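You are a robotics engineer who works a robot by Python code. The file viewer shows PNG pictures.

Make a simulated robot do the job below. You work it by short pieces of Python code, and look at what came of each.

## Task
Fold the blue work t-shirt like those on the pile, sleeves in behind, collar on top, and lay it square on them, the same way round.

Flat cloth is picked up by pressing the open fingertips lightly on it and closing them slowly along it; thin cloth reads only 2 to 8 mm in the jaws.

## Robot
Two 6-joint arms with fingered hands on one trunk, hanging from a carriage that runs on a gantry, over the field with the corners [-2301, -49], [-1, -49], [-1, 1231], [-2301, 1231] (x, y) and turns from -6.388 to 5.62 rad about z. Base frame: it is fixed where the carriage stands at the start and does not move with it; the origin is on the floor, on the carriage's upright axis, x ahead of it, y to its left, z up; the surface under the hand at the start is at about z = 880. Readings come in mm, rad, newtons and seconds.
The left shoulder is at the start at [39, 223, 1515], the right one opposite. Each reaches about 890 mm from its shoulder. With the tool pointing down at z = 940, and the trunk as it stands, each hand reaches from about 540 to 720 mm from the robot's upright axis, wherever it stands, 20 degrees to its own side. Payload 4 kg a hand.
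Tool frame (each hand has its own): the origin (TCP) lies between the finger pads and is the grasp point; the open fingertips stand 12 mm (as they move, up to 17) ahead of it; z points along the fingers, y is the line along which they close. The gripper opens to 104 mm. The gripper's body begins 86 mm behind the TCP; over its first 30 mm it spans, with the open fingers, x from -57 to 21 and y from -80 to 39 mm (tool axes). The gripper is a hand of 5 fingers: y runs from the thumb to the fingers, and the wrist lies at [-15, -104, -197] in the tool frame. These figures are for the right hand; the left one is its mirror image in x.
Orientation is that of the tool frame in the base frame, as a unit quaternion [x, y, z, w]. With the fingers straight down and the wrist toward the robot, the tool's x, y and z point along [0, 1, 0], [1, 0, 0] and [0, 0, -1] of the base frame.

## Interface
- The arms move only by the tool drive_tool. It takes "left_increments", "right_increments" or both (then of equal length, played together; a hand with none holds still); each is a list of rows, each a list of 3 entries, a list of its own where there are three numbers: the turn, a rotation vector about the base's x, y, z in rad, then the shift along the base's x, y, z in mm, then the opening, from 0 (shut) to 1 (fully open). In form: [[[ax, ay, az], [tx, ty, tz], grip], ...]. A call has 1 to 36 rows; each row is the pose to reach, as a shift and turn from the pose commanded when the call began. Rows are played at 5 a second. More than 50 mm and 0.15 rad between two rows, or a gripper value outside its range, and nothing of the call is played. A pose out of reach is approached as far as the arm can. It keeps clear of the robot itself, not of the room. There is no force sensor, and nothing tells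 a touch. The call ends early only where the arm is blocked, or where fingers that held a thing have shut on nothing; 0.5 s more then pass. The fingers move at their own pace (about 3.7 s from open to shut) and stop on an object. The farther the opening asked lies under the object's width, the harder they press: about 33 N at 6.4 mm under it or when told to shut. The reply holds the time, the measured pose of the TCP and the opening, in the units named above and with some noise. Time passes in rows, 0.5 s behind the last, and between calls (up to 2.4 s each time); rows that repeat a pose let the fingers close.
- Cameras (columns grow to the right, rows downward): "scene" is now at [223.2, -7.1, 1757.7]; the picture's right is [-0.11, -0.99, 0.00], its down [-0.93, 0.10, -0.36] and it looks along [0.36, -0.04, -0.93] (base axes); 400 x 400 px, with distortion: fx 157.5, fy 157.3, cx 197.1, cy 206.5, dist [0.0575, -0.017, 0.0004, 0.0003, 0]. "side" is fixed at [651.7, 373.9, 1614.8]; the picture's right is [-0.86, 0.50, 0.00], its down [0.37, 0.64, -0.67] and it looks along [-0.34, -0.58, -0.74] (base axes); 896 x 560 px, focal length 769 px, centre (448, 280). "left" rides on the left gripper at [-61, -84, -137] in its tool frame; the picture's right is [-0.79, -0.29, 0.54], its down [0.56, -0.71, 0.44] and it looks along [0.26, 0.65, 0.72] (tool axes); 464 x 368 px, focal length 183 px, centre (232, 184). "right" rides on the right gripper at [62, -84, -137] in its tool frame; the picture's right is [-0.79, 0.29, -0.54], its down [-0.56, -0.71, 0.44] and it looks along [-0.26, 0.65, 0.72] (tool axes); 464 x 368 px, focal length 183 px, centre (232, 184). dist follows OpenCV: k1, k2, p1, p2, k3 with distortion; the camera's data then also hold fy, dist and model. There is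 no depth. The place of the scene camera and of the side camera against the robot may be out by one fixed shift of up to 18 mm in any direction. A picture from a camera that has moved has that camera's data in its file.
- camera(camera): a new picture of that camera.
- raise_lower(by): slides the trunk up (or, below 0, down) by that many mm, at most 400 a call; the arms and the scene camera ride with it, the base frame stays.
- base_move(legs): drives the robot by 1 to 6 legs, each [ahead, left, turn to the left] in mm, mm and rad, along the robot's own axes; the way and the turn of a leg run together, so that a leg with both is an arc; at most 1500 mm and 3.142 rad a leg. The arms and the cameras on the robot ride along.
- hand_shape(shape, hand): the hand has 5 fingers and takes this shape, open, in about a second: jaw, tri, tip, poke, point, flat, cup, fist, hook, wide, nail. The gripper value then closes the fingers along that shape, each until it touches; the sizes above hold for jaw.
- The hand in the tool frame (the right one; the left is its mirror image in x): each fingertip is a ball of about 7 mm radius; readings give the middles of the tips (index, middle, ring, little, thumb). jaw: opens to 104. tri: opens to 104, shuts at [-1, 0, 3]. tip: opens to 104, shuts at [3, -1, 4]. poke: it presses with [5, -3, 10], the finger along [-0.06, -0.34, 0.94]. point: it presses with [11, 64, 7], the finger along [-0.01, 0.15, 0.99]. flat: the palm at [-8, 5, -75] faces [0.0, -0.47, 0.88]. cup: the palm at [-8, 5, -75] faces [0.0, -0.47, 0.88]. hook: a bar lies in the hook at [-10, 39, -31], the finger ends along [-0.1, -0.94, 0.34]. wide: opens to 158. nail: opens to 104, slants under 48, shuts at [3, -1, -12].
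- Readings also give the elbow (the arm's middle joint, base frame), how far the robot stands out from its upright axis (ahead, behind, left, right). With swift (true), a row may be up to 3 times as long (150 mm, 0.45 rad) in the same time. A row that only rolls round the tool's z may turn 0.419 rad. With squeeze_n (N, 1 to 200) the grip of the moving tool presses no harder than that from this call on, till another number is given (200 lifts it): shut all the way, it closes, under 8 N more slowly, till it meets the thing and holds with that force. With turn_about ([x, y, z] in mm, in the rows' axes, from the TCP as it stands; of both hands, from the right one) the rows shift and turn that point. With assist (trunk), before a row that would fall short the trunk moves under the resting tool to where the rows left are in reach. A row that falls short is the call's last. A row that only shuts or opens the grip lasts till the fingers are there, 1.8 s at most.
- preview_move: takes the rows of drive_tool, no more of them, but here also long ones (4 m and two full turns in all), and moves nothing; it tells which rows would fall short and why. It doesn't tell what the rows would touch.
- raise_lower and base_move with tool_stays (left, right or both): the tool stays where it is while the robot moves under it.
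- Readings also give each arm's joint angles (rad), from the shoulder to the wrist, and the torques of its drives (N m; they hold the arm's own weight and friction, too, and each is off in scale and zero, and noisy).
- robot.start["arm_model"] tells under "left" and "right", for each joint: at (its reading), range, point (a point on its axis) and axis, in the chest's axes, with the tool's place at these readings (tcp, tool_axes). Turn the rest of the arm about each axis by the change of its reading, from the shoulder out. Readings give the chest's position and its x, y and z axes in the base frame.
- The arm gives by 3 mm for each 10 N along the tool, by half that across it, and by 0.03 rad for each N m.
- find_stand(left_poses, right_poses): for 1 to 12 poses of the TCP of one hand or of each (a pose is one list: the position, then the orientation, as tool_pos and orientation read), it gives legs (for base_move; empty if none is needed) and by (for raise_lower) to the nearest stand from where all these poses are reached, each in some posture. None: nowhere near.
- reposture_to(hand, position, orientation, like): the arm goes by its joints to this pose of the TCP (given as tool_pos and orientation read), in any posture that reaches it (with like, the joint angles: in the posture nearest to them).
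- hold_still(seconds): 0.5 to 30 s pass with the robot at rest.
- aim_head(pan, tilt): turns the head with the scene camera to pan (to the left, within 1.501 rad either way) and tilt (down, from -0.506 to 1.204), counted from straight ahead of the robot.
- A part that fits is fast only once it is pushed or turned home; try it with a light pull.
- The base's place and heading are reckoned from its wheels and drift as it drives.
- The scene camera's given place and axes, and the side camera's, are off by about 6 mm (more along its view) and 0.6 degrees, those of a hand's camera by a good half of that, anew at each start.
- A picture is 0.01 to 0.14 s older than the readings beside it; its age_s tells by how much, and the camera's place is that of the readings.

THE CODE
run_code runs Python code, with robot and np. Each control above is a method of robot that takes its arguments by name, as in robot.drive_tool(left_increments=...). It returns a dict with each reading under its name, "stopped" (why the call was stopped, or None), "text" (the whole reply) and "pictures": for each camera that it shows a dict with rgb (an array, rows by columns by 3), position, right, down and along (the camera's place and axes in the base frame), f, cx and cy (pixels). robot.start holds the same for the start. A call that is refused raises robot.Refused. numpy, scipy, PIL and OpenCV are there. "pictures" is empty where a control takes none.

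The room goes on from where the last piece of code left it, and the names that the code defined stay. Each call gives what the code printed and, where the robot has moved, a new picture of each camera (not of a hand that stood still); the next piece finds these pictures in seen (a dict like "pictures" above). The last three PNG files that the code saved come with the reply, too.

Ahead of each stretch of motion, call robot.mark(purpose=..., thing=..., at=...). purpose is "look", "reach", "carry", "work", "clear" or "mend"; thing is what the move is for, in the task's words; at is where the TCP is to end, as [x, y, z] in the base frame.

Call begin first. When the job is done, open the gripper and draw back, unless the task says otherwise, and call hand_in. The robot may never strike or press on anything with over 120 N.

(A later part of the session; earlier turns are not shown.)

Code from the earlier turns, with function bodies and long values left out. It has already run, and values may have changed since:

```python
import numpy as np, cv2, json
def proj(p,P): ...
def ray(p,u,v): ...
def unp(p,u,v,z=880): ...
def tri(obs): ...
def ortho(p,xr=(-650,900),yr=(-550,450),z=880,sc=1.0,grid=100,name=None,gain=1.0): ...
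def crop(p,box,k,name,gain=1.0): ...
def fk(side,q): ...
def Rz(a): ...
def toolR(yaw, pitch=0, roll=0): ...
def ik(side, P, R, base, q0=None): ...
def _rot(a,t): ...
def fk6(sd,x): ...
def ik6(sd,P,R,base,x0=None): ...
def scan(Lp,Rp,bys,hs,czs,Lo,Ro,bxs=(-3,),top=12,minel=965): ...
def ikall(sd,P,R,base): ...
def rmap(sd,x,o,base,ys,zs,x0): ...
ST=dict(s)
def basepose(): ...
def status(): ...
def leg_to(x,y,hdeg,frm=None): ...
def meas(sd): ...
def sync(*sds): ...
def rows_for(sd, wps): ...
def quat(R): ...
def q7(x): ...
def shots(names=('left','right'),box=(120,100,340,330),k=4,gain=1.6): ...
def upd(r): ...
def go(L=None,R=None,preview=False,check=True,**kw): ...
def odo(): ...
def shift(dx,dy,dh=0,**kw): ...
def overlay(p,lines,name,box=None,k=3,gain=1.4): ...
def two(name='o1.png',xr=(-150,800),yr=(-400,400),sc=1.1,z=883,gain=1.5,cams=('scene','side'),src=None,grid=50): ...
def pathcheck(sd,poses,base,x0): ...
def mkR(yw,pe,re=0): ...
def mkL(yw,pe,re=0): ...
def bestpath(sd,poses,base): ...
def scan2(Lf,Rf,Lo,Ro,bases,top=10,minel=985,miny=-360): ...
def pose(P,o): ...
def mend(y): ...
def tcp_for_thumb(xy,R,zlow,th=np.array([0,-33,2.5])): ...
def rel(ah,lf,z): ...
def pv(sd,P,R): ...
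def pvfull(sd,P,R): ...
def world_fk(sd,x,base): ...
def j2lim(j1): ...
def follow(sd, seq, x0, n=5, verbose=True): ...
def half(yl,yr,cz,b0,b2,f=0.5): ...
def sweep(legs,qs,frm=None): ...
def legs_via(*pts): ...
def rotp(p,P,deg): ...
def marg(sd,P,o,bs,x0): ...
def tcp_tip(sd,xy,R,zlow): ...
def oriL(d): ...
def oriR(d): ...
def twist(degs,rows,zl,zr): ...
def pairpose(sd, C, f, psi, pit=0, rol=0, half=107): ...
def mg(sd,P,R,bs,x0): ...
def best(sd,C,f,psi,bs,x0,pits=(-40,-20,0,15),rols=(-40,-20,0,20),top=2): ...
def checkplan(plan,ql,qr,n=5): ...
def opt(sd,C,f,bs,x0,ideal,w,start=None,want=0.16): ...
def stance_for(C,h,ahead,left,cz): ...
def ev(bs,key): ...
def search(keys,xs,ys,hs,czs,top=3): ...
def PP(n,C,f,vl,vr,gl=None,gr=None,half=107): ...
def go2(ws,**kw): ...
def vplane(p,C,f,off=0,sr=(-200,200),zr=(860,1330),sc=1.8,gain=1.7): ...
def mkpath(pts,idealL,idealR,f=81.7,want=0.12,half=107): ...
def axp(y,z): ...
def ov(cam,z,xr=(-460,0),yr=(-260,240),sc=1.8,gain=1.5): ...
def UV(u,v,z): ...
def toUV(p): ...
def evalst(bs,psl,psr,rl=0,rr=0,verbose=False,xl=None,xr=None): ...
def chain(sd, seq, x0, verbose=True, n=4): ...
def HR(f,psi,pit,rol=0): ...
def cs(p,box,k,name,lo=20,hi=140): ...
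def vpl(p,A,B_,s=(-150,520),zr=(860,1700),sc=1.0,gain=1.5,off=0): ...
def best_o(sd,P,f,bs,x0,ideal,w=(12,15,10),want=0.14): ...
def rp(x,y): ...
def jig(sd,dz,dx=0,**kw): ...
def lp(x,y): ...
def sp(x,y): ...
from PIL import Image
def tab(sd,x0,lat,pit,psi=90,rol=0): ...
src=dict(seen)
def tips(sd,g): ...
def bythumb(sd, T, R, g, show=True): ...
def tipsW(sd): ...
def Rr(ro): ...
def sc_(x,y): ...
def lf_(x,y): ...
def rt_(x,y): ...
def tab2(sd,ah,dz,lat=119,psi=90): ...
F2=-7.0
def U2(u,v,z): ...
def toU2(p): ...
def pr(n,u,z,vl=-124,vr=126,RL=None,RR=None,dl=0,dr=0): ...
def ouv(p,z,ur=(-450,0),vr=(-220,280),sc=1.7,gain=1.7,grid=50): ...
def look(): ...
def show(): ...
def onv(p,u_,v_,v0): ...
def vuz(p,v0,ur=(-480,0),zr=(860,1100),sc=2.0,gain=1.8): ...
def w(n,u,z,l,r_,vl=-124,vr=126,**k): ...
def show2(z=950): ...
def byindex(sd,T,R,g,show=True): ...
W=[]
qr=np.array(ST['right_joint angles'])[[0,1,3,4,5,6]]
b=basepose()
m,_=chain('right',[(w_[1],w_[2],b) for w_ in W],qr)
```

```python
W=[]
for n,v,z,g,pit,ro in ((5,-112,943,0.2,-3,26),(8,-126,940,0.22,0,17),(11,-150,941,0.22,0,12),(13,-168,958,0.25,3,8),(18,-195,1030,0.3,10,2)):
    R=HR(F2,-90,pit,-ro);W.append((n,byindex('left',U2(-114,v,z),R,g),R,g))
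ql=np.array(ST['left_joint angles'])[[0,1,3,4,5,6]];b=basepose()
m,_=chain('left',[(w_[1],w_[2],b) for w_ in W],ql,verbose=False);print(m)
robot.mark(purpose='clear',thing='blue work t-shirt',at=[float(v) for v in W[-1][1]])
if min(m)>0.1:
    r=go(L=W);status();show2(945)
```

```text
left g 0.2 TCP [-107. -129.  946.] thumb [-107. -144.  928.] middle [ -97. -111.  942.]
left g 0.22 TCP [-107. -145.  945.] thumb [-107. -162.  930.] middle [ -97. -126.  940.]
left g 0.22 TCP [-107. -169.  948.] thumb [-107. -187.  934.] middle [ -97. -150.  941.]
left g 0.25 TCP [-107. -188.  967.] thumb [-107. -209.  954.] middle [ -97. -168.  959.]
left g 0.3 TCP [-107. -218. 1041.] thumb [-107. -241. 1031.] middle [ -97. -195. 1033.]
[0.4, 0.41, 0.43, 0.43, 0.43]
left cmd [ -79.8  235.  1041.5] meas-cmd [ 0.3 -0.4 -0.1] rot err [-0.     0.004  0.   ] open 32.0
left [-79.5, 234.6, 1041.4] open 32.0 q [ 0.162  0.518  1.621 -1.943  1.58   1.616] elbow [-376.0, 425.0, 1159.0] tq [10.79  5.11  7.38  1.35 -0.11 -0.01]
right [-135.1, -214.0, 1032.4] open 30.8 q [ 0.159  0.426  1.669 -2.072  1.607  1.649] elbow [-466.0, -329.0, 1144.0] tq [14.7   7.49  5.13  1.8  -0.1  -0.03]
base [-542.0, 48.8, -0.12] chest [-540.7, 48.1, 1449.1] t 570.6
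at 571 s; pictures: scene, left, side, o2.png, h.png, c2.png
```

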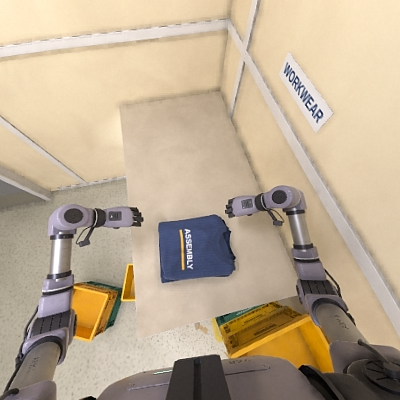

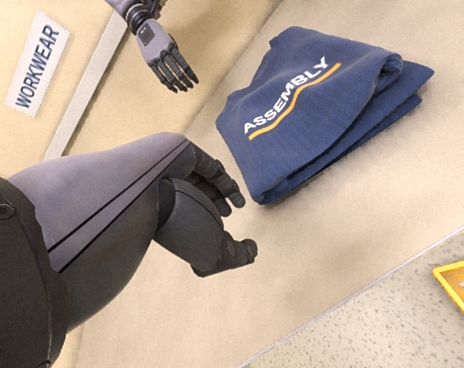

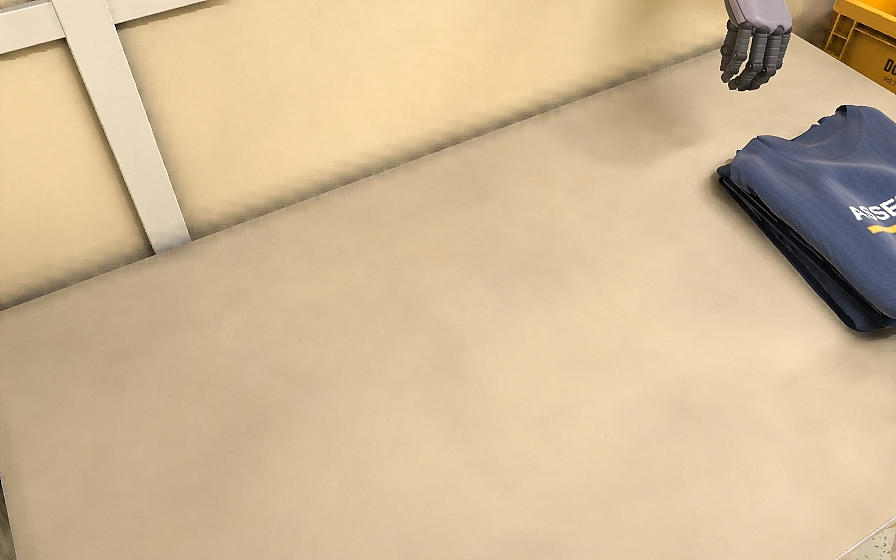

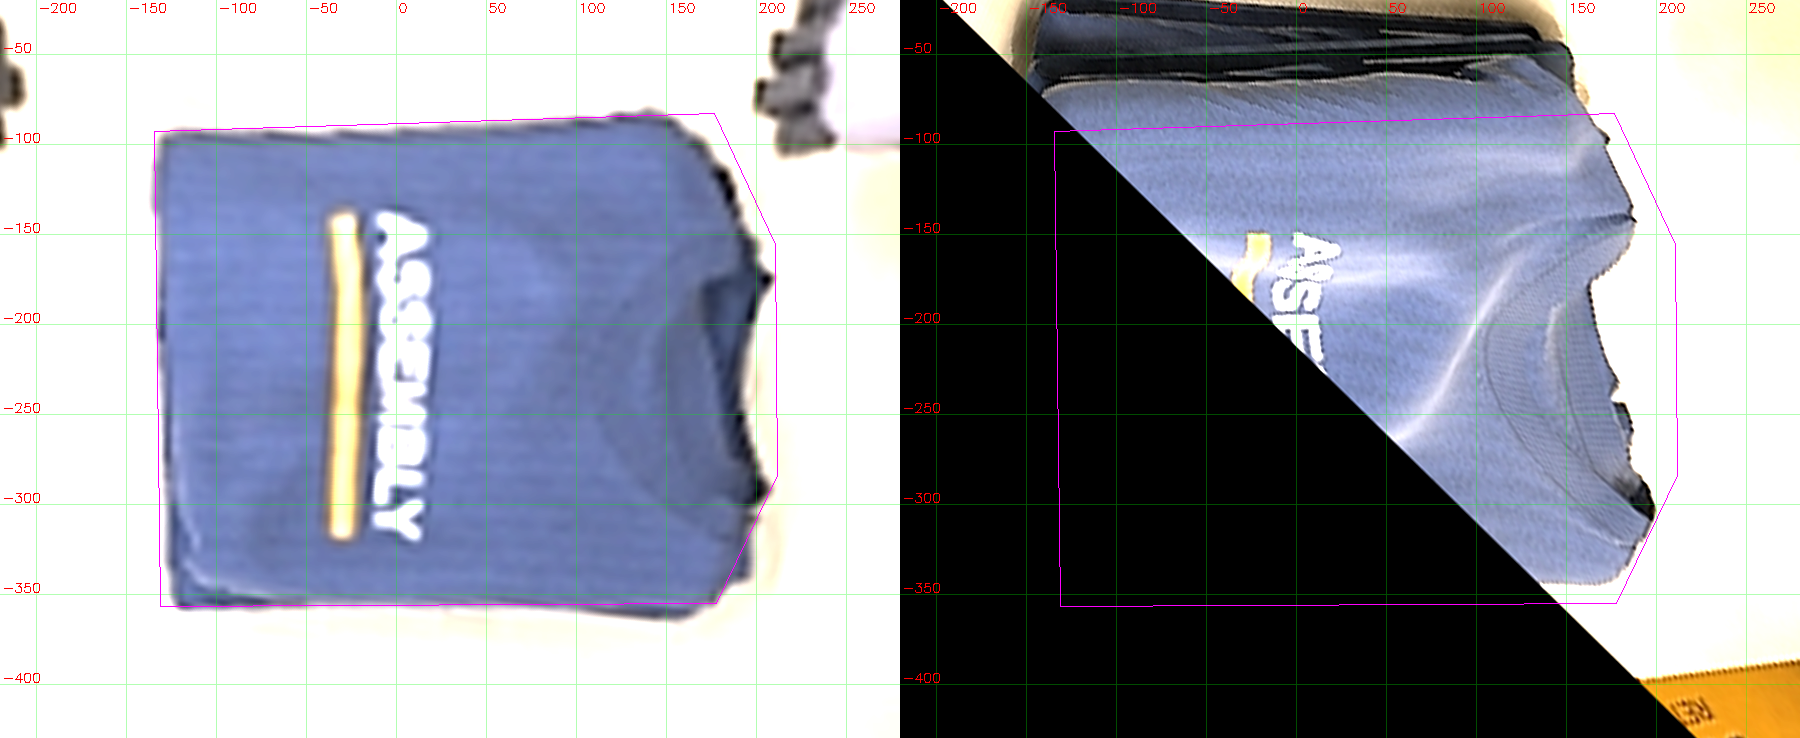

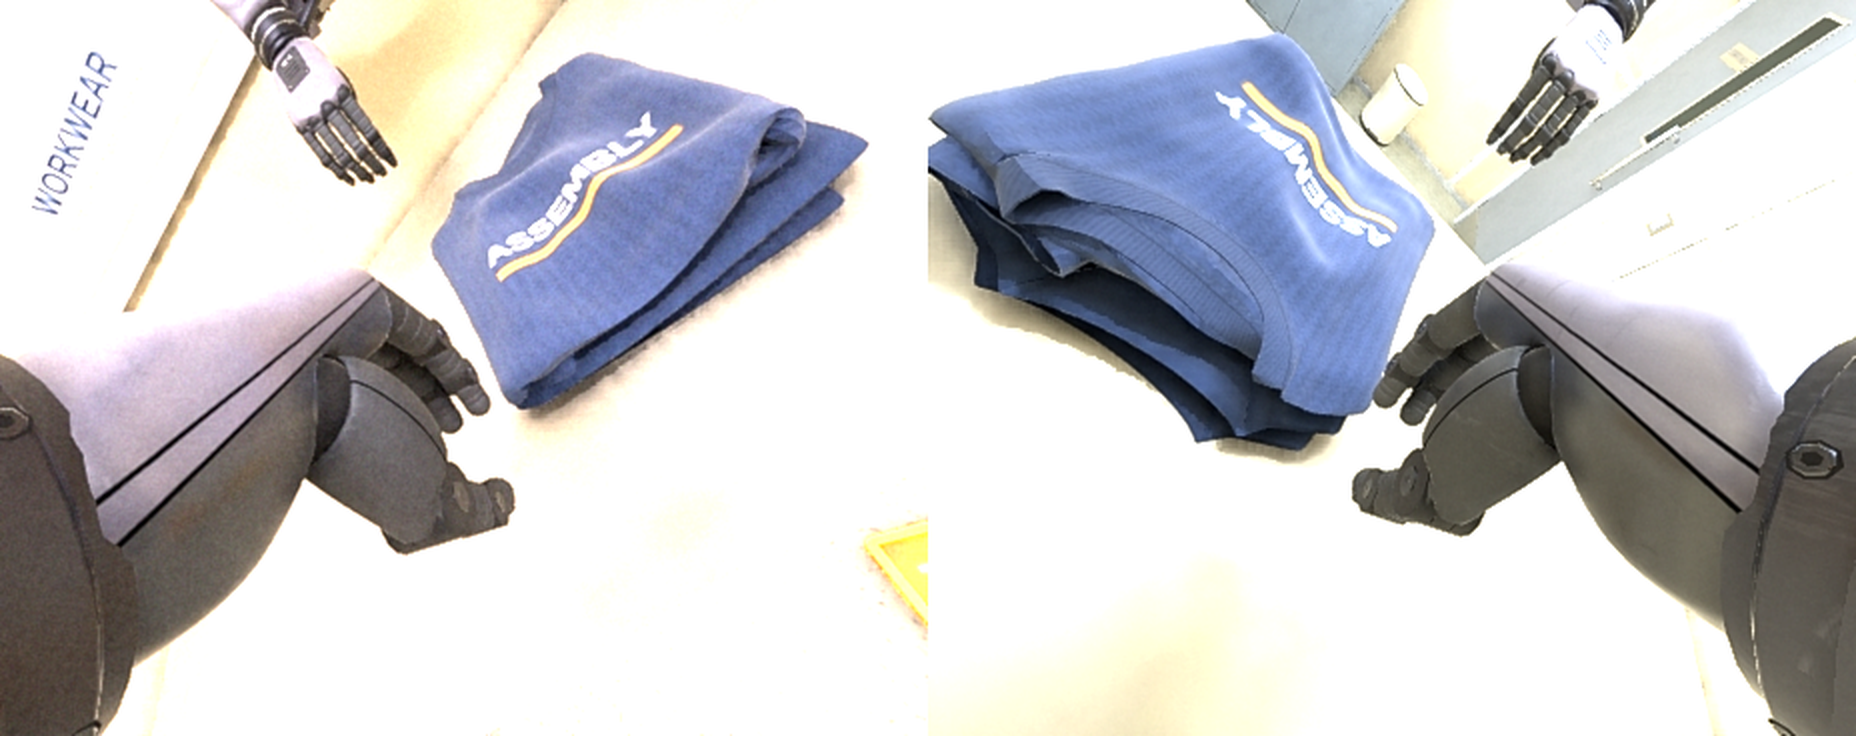

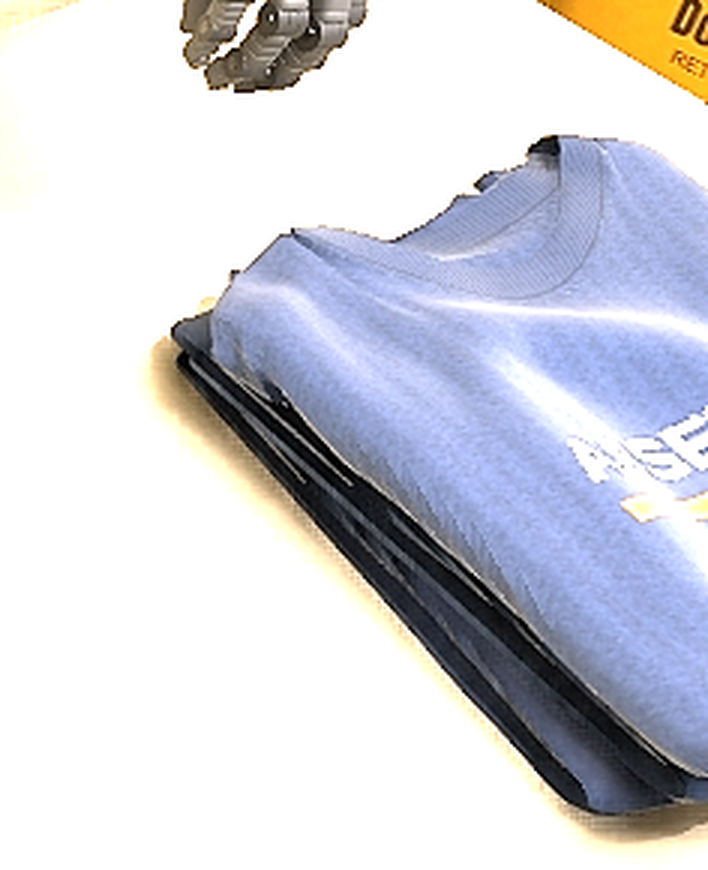

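```python
crop(src['left'],(200,15,445,215),5,'c1.png',1.7);crop(src['right'],(0,5,270,235),5,'c2.png',1.7)
def ymask(p):
    im=p['rgb'].astype(float);R_,G_,B_=im[...,0],im[...,1],im[...,2]
    return cv2.GaussianBlur(np.clip((R_-B_-30)/80,0,1).astype(np.float32),(0,0),0.6)
ms={c:ymask(src[c]) for c in ('left','right','scene')}
for u in range(-140,-330,-15):
    best=None
    for z in np.arange(915,1000,1.):
        for v in np.arange(-45,-15,1.):
            P=np.array(U2(u,v,z));s=1
            for c in ms:
                q=proj(src[c],P);s*=0.02+cv2.getRectSubPix(ms[c],(1,1),(float(q[0]-.5),float(q[1]-.5)))[0,0]
            if best is None or s>best[0]: best=(s,v,z)
    print(u,np.round(best,2))
```

```text
-140 [  0.03 -30.   954.  ]
-155 [  0.47 -28.   950.  ]
-170 [  0.58 -28.   941.  ]
-185 [  0.71 -29.   936.  ]
-200 [  0.81 -29.   937.  ]
-215 [  0.79 -28.   938.  ]
-230 [  0.79 -28.   941.  ]
-245 [  0.81 -28.   952.  ]
-260 [  0.49 -29.   950.  ]
-275 [  0.63 -32.   943.  ]
-290 [  0.83 -32.   939.  ]
-305 [  0.85 -33.   937.  ]
-320 [  0. -16. 922.]
at 571 s; pictures: c1.png, c2.png
```

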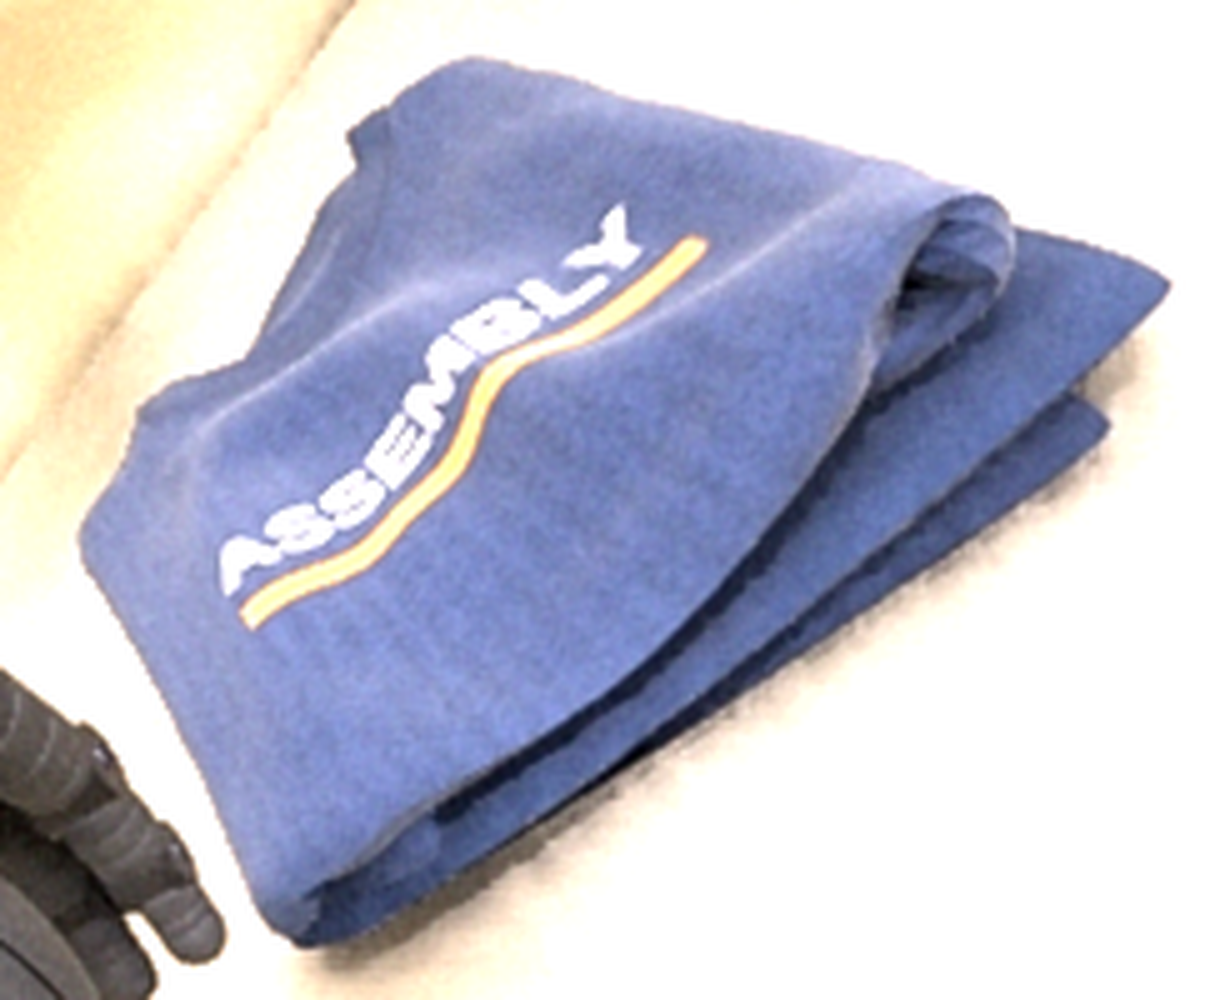

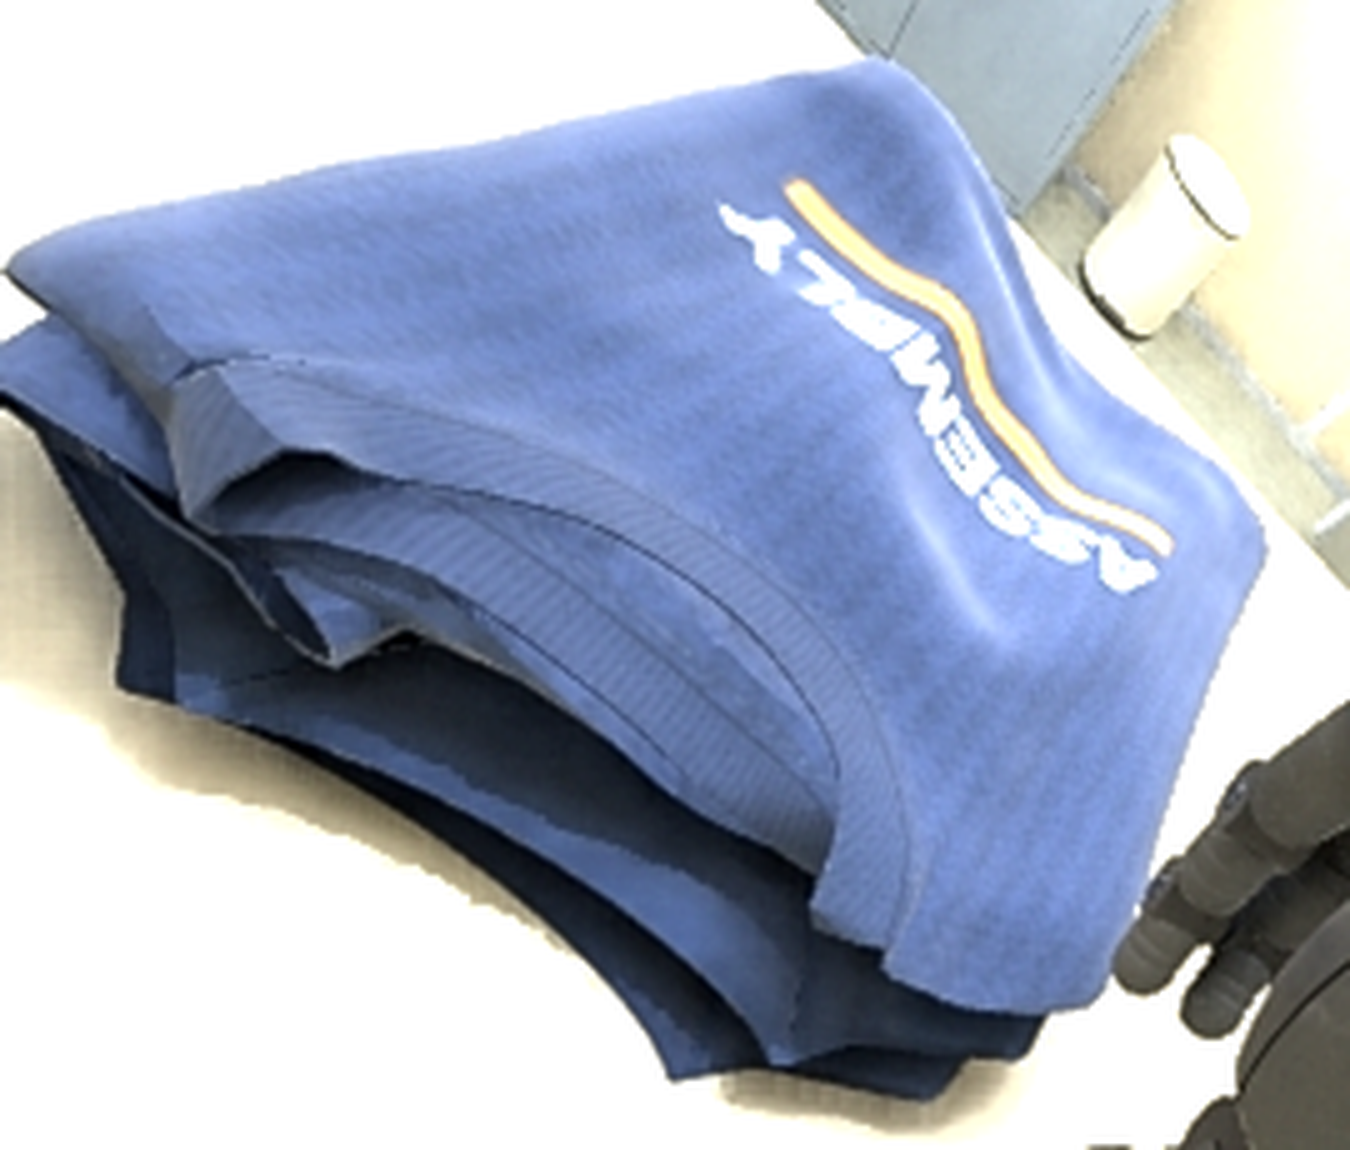

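```python
S,Lc_,Rc_,D=src['scene'],src['left'],src['right'],src['side']
lf_=lambda x,y:(Lc_,200+x/5,15+y/5);rt_=lambda x,y:(Rc_,x/5,5+y/5);sd_=lambda x,y:(D,660+x/3,60+y/3)
for k,v in {'loop top':[lf_(960,195),rt_(880,58)],'shoulder A corner':[lf_(470,57),rt_(15,260)],'shoulder B corner':[lf_(82,545),rt_(1100,1000),sd_(212,325)],
 'collar tip B':[lf_(145,405),rt_(818,915),sd_(295,232)],'collar tip A':[lf_(352,135),rt_(300,452),sd_(562,138)],'fold end B corner':[lf_(275,905),rt_(1262,530)]}.items():
    P,e=tri(v);print(k,toU2(P),e)
Image.fromarray(np.vstack([vuz(Lc_,-108,ur=(-400,-50),zr=(860,1000),sc=3.5),vuz(Lc_,-130,ur=(-400,-50),zr=(860,1000),sc=3.5)])).save('o1.png')
crop(S,(145,200,255,300),9,'c1.png',1.5)
```

```text
loop top [-334. -108.  956.] [2.0, 2.0]
shoulder A corner [-354.  181.  932.] [0.9, 0.9]
shoulder B corner [-74. 155. 933.] [3.4, 3.2, 1.9]
collar tip B [-153.  194.  936.] [5.6, 6.6, 1.4]
collar tip A [-298.  187.  950.] [2.4, 1.3, 3.2]
fold end B corner [ -95. -133.  943.] [1.2, 1.2]
at 571 s; pictures: o1.png, c1.png
```

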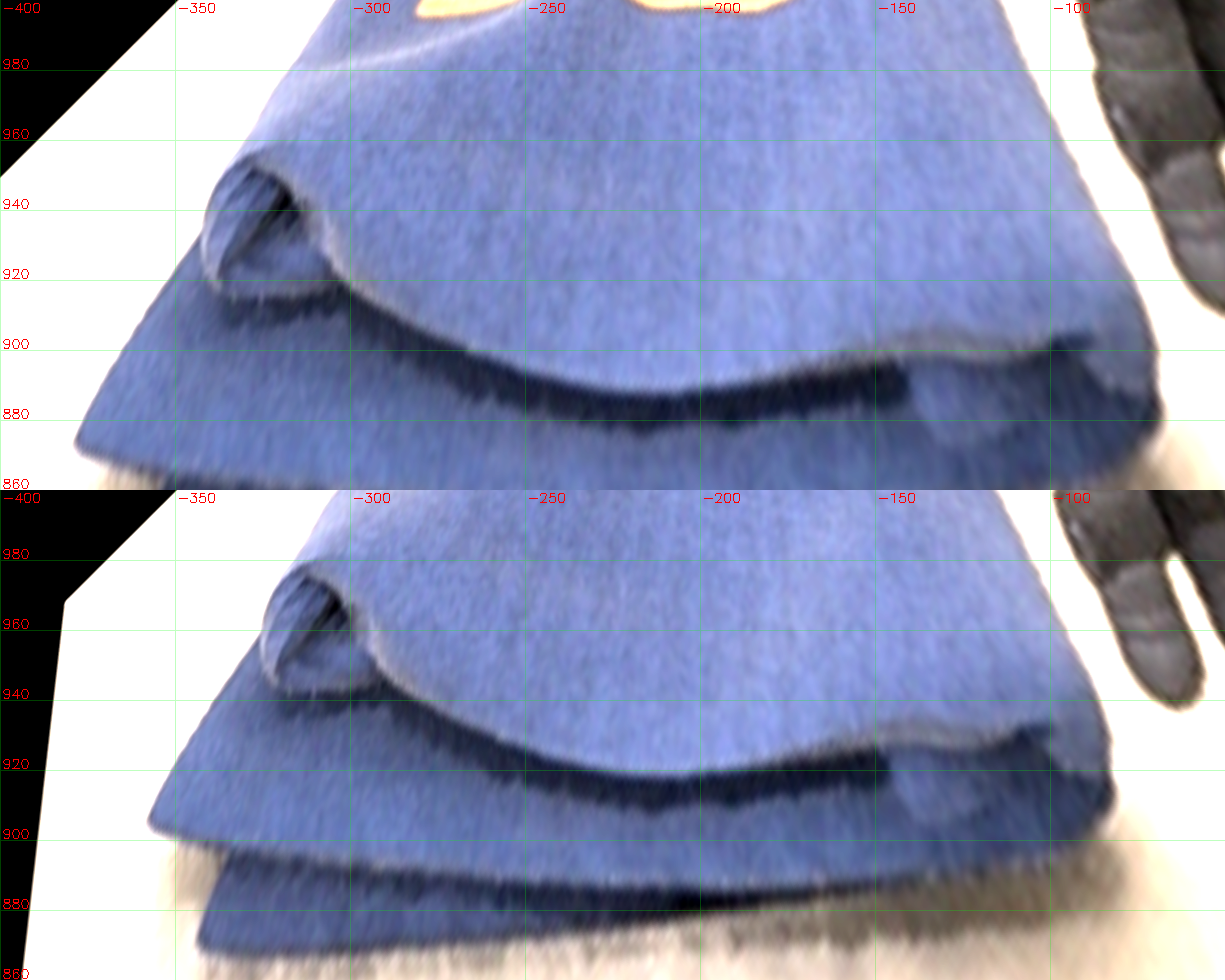

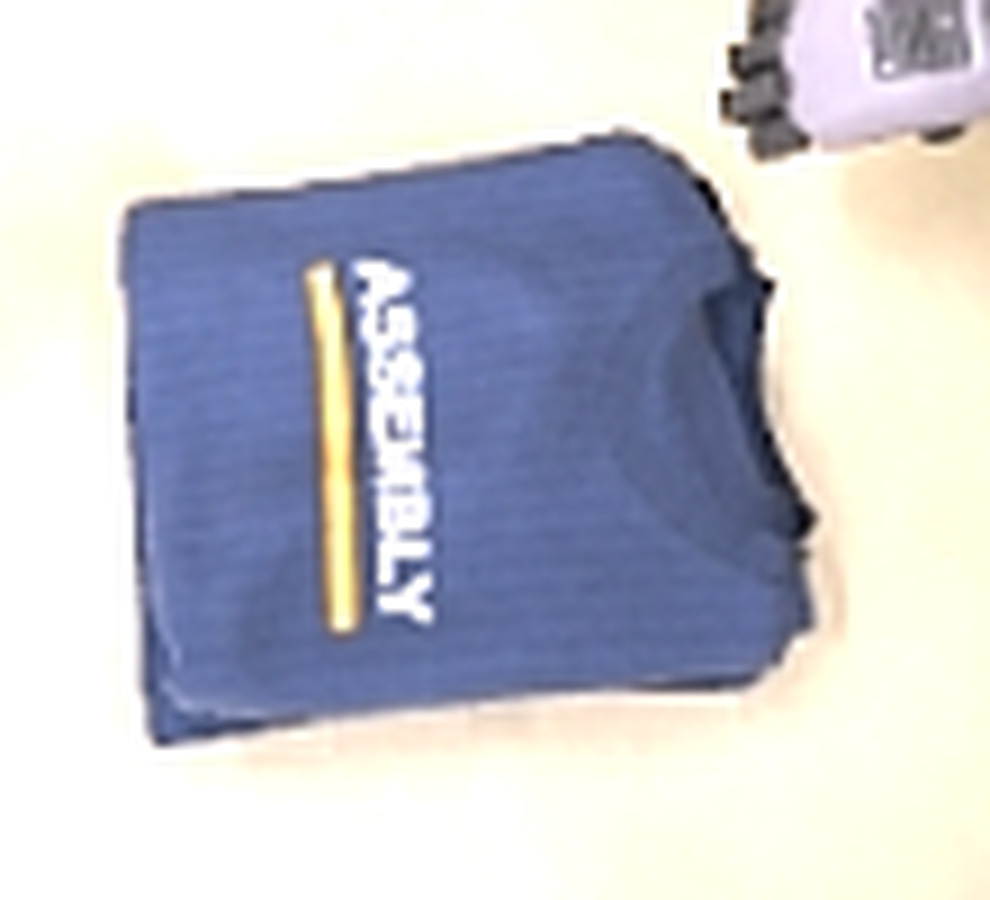

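```python
b=basepose();ql=np.array(ST['left_joint angles'])[[0,1,3,4,5,6]];qr=np.array(ST['right_joint angles'])[[0,1,3,4,5,6]]
PL,PR=U2(-107,-218,1130),U2(-107,222,1130);RL,RR=HR(F2,-90,20,-4),HR(F2,90,20,2)
m1,_=chain('left',[(PL,RL,b)],ql);m2,_=chain('right',[(PR,RR,b)],qr)
robot.mark(purpose='clear',thing='blue work t-shirt',at=PR)
if min(m1+m2)>0.15:
    r=go([(12,PL,RL,1.0)],[(12,PR,RR,1.0)]);status();show2(940)
```

```text
l [ -80.  235. 1130.] [-541.   48.   -7. 1449.] m 0.55 [ 0.15  0.69  1.85 -1.77  1.46  1.73] elb [-380.  473. 1190.] miny 320
r [-133. -202. 1130.] [-541.   48.   -7. 1449.] m 0.44 [ 0.19  0.53  1.92 -1.95  1.56  1.81] elb [-464. -361. 1163.] miny -370
left cmd [ -79.5  235.2 1130. ] meas-cmd [-0.1 -0.5  0.3] rot err [-0.004  0.004 -0.003] open 91.3
right cmd [-133.1 -201.5 1130. ] meas-cmd [-0.1 -0.2  0. ] rot err [0.001 0.001 0.002] open 92.7
left [-79.6, 234.7, 1130.3] open 91.3 q [ 0.148  0.684  1.848 -1.768  1.459  1.733] elbow [-379.0, 472.0, 1190.0] tq [ 8.95  6.77  6.55  1.31 -0.46 -0.05]
right [-133.2, -201.7, 1130.0] open 92.7 q [ 0.187  0.532  1.923 -1.948  1.564  1.808] elbow [-464.0, -362.0, 1163.0] tq [14.51  8.11  3.99  1.74 -0.39 -0.04]
base [-542.0, 48.8, -0.12] chest [-540.7, 48.2, 1449.1] t 573.4
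at 574 s; pictures: scene, right, left, side, o2.png, h.png, c2.png
```

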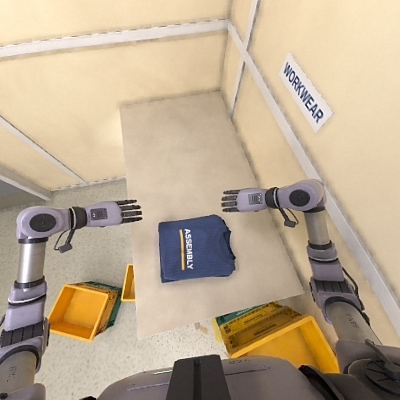

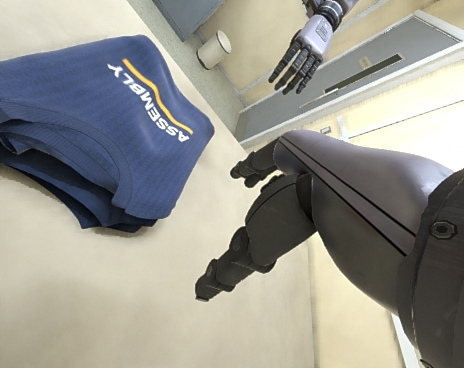

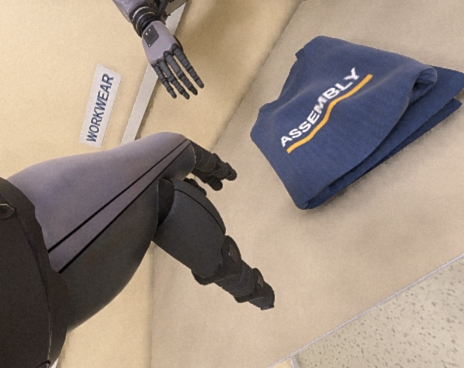

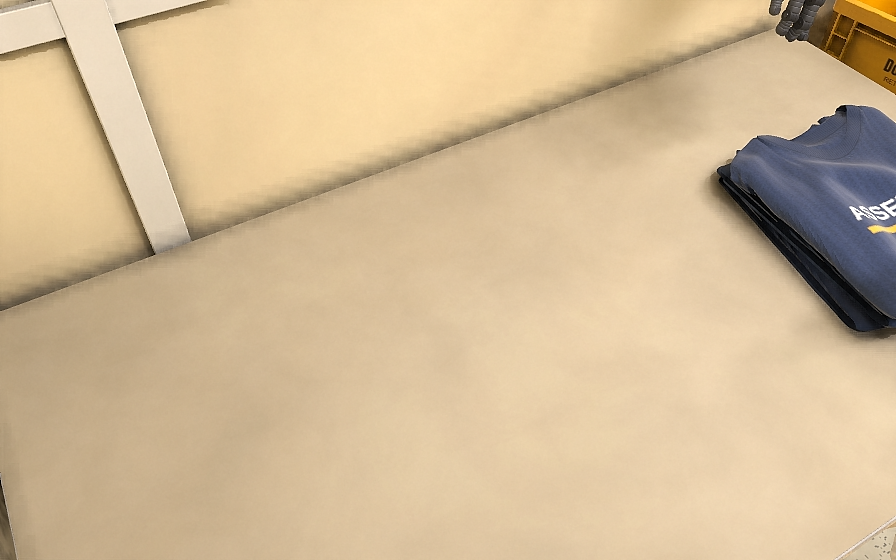

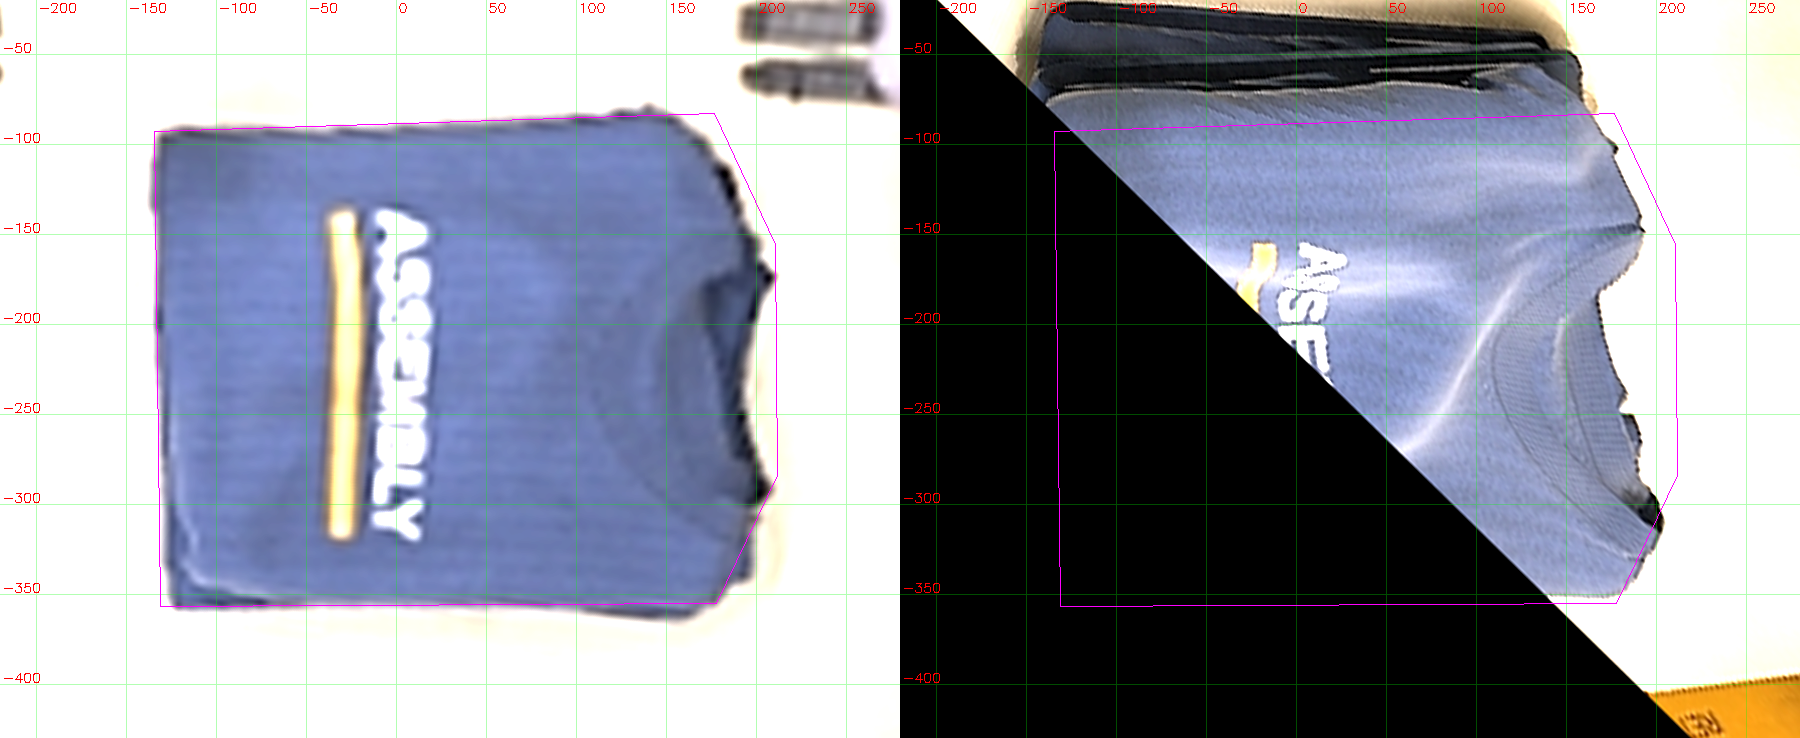

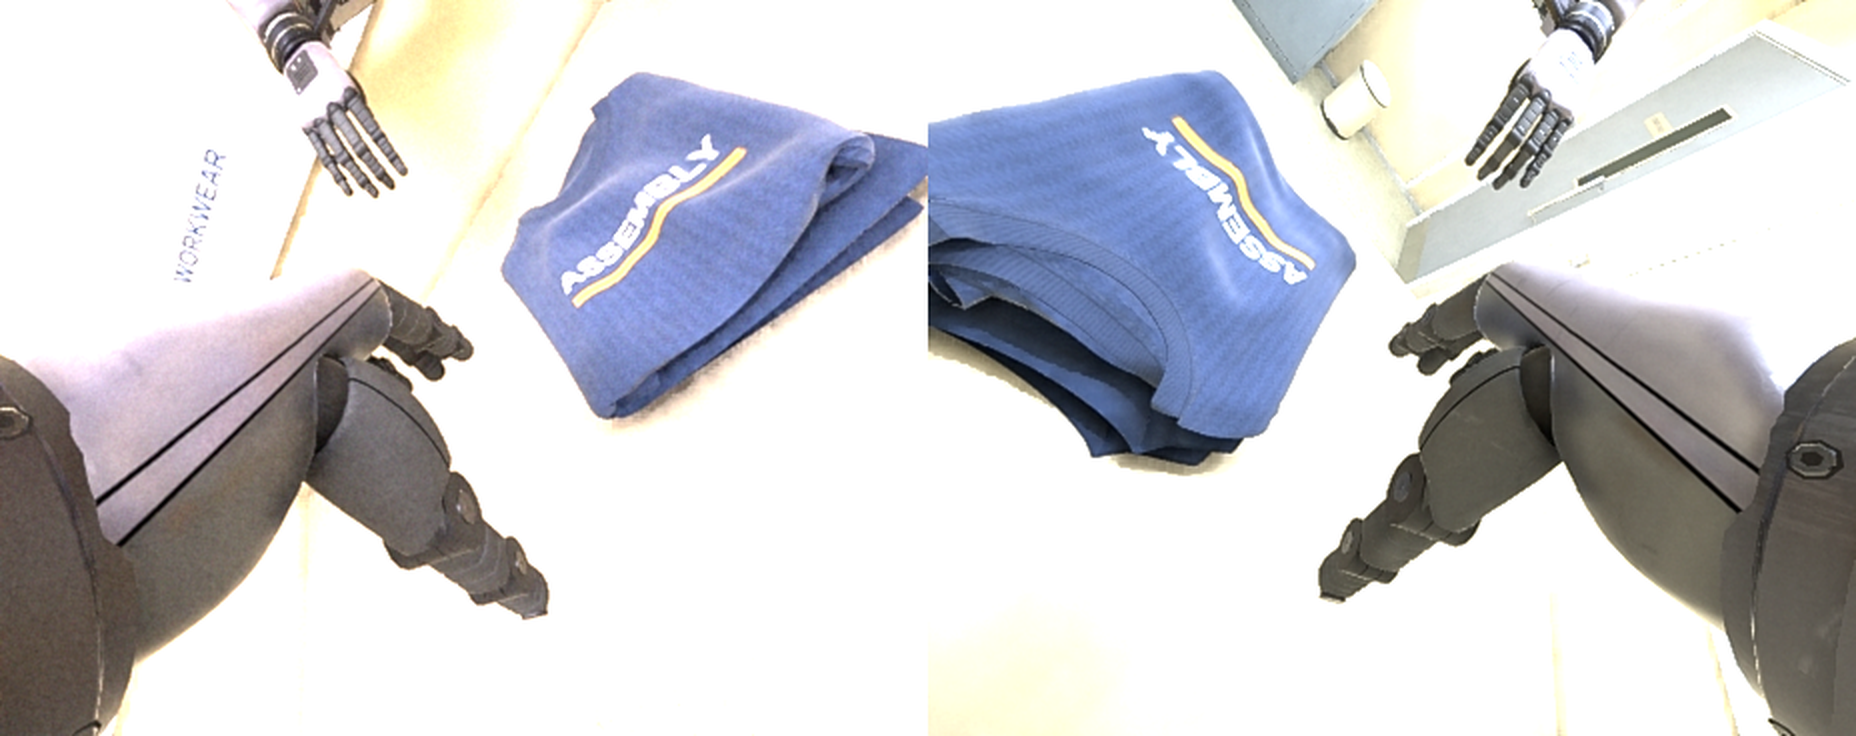

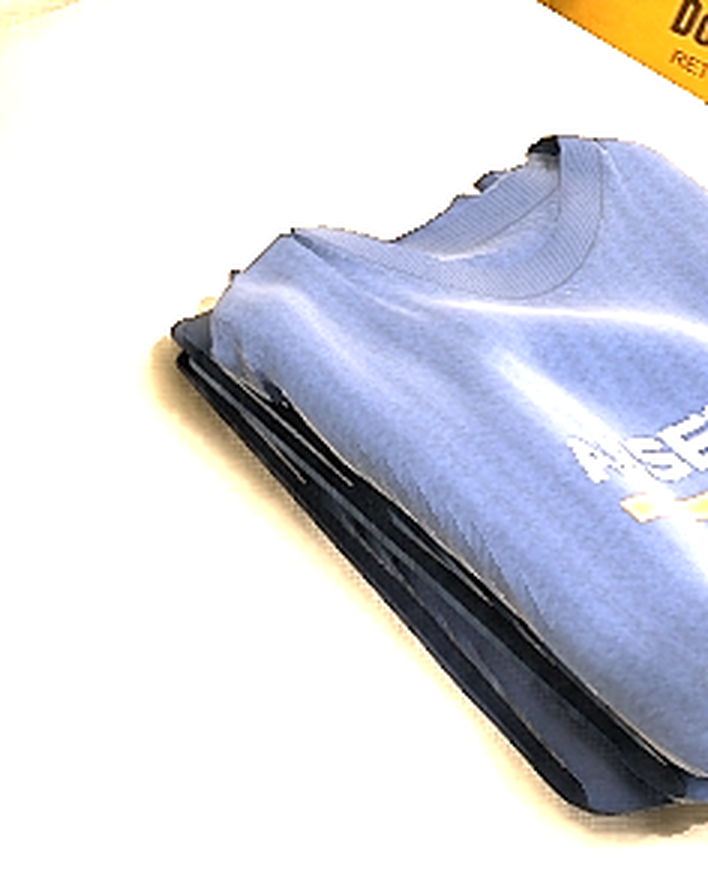

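Request:
hand_in()

```text
Handed in.
```

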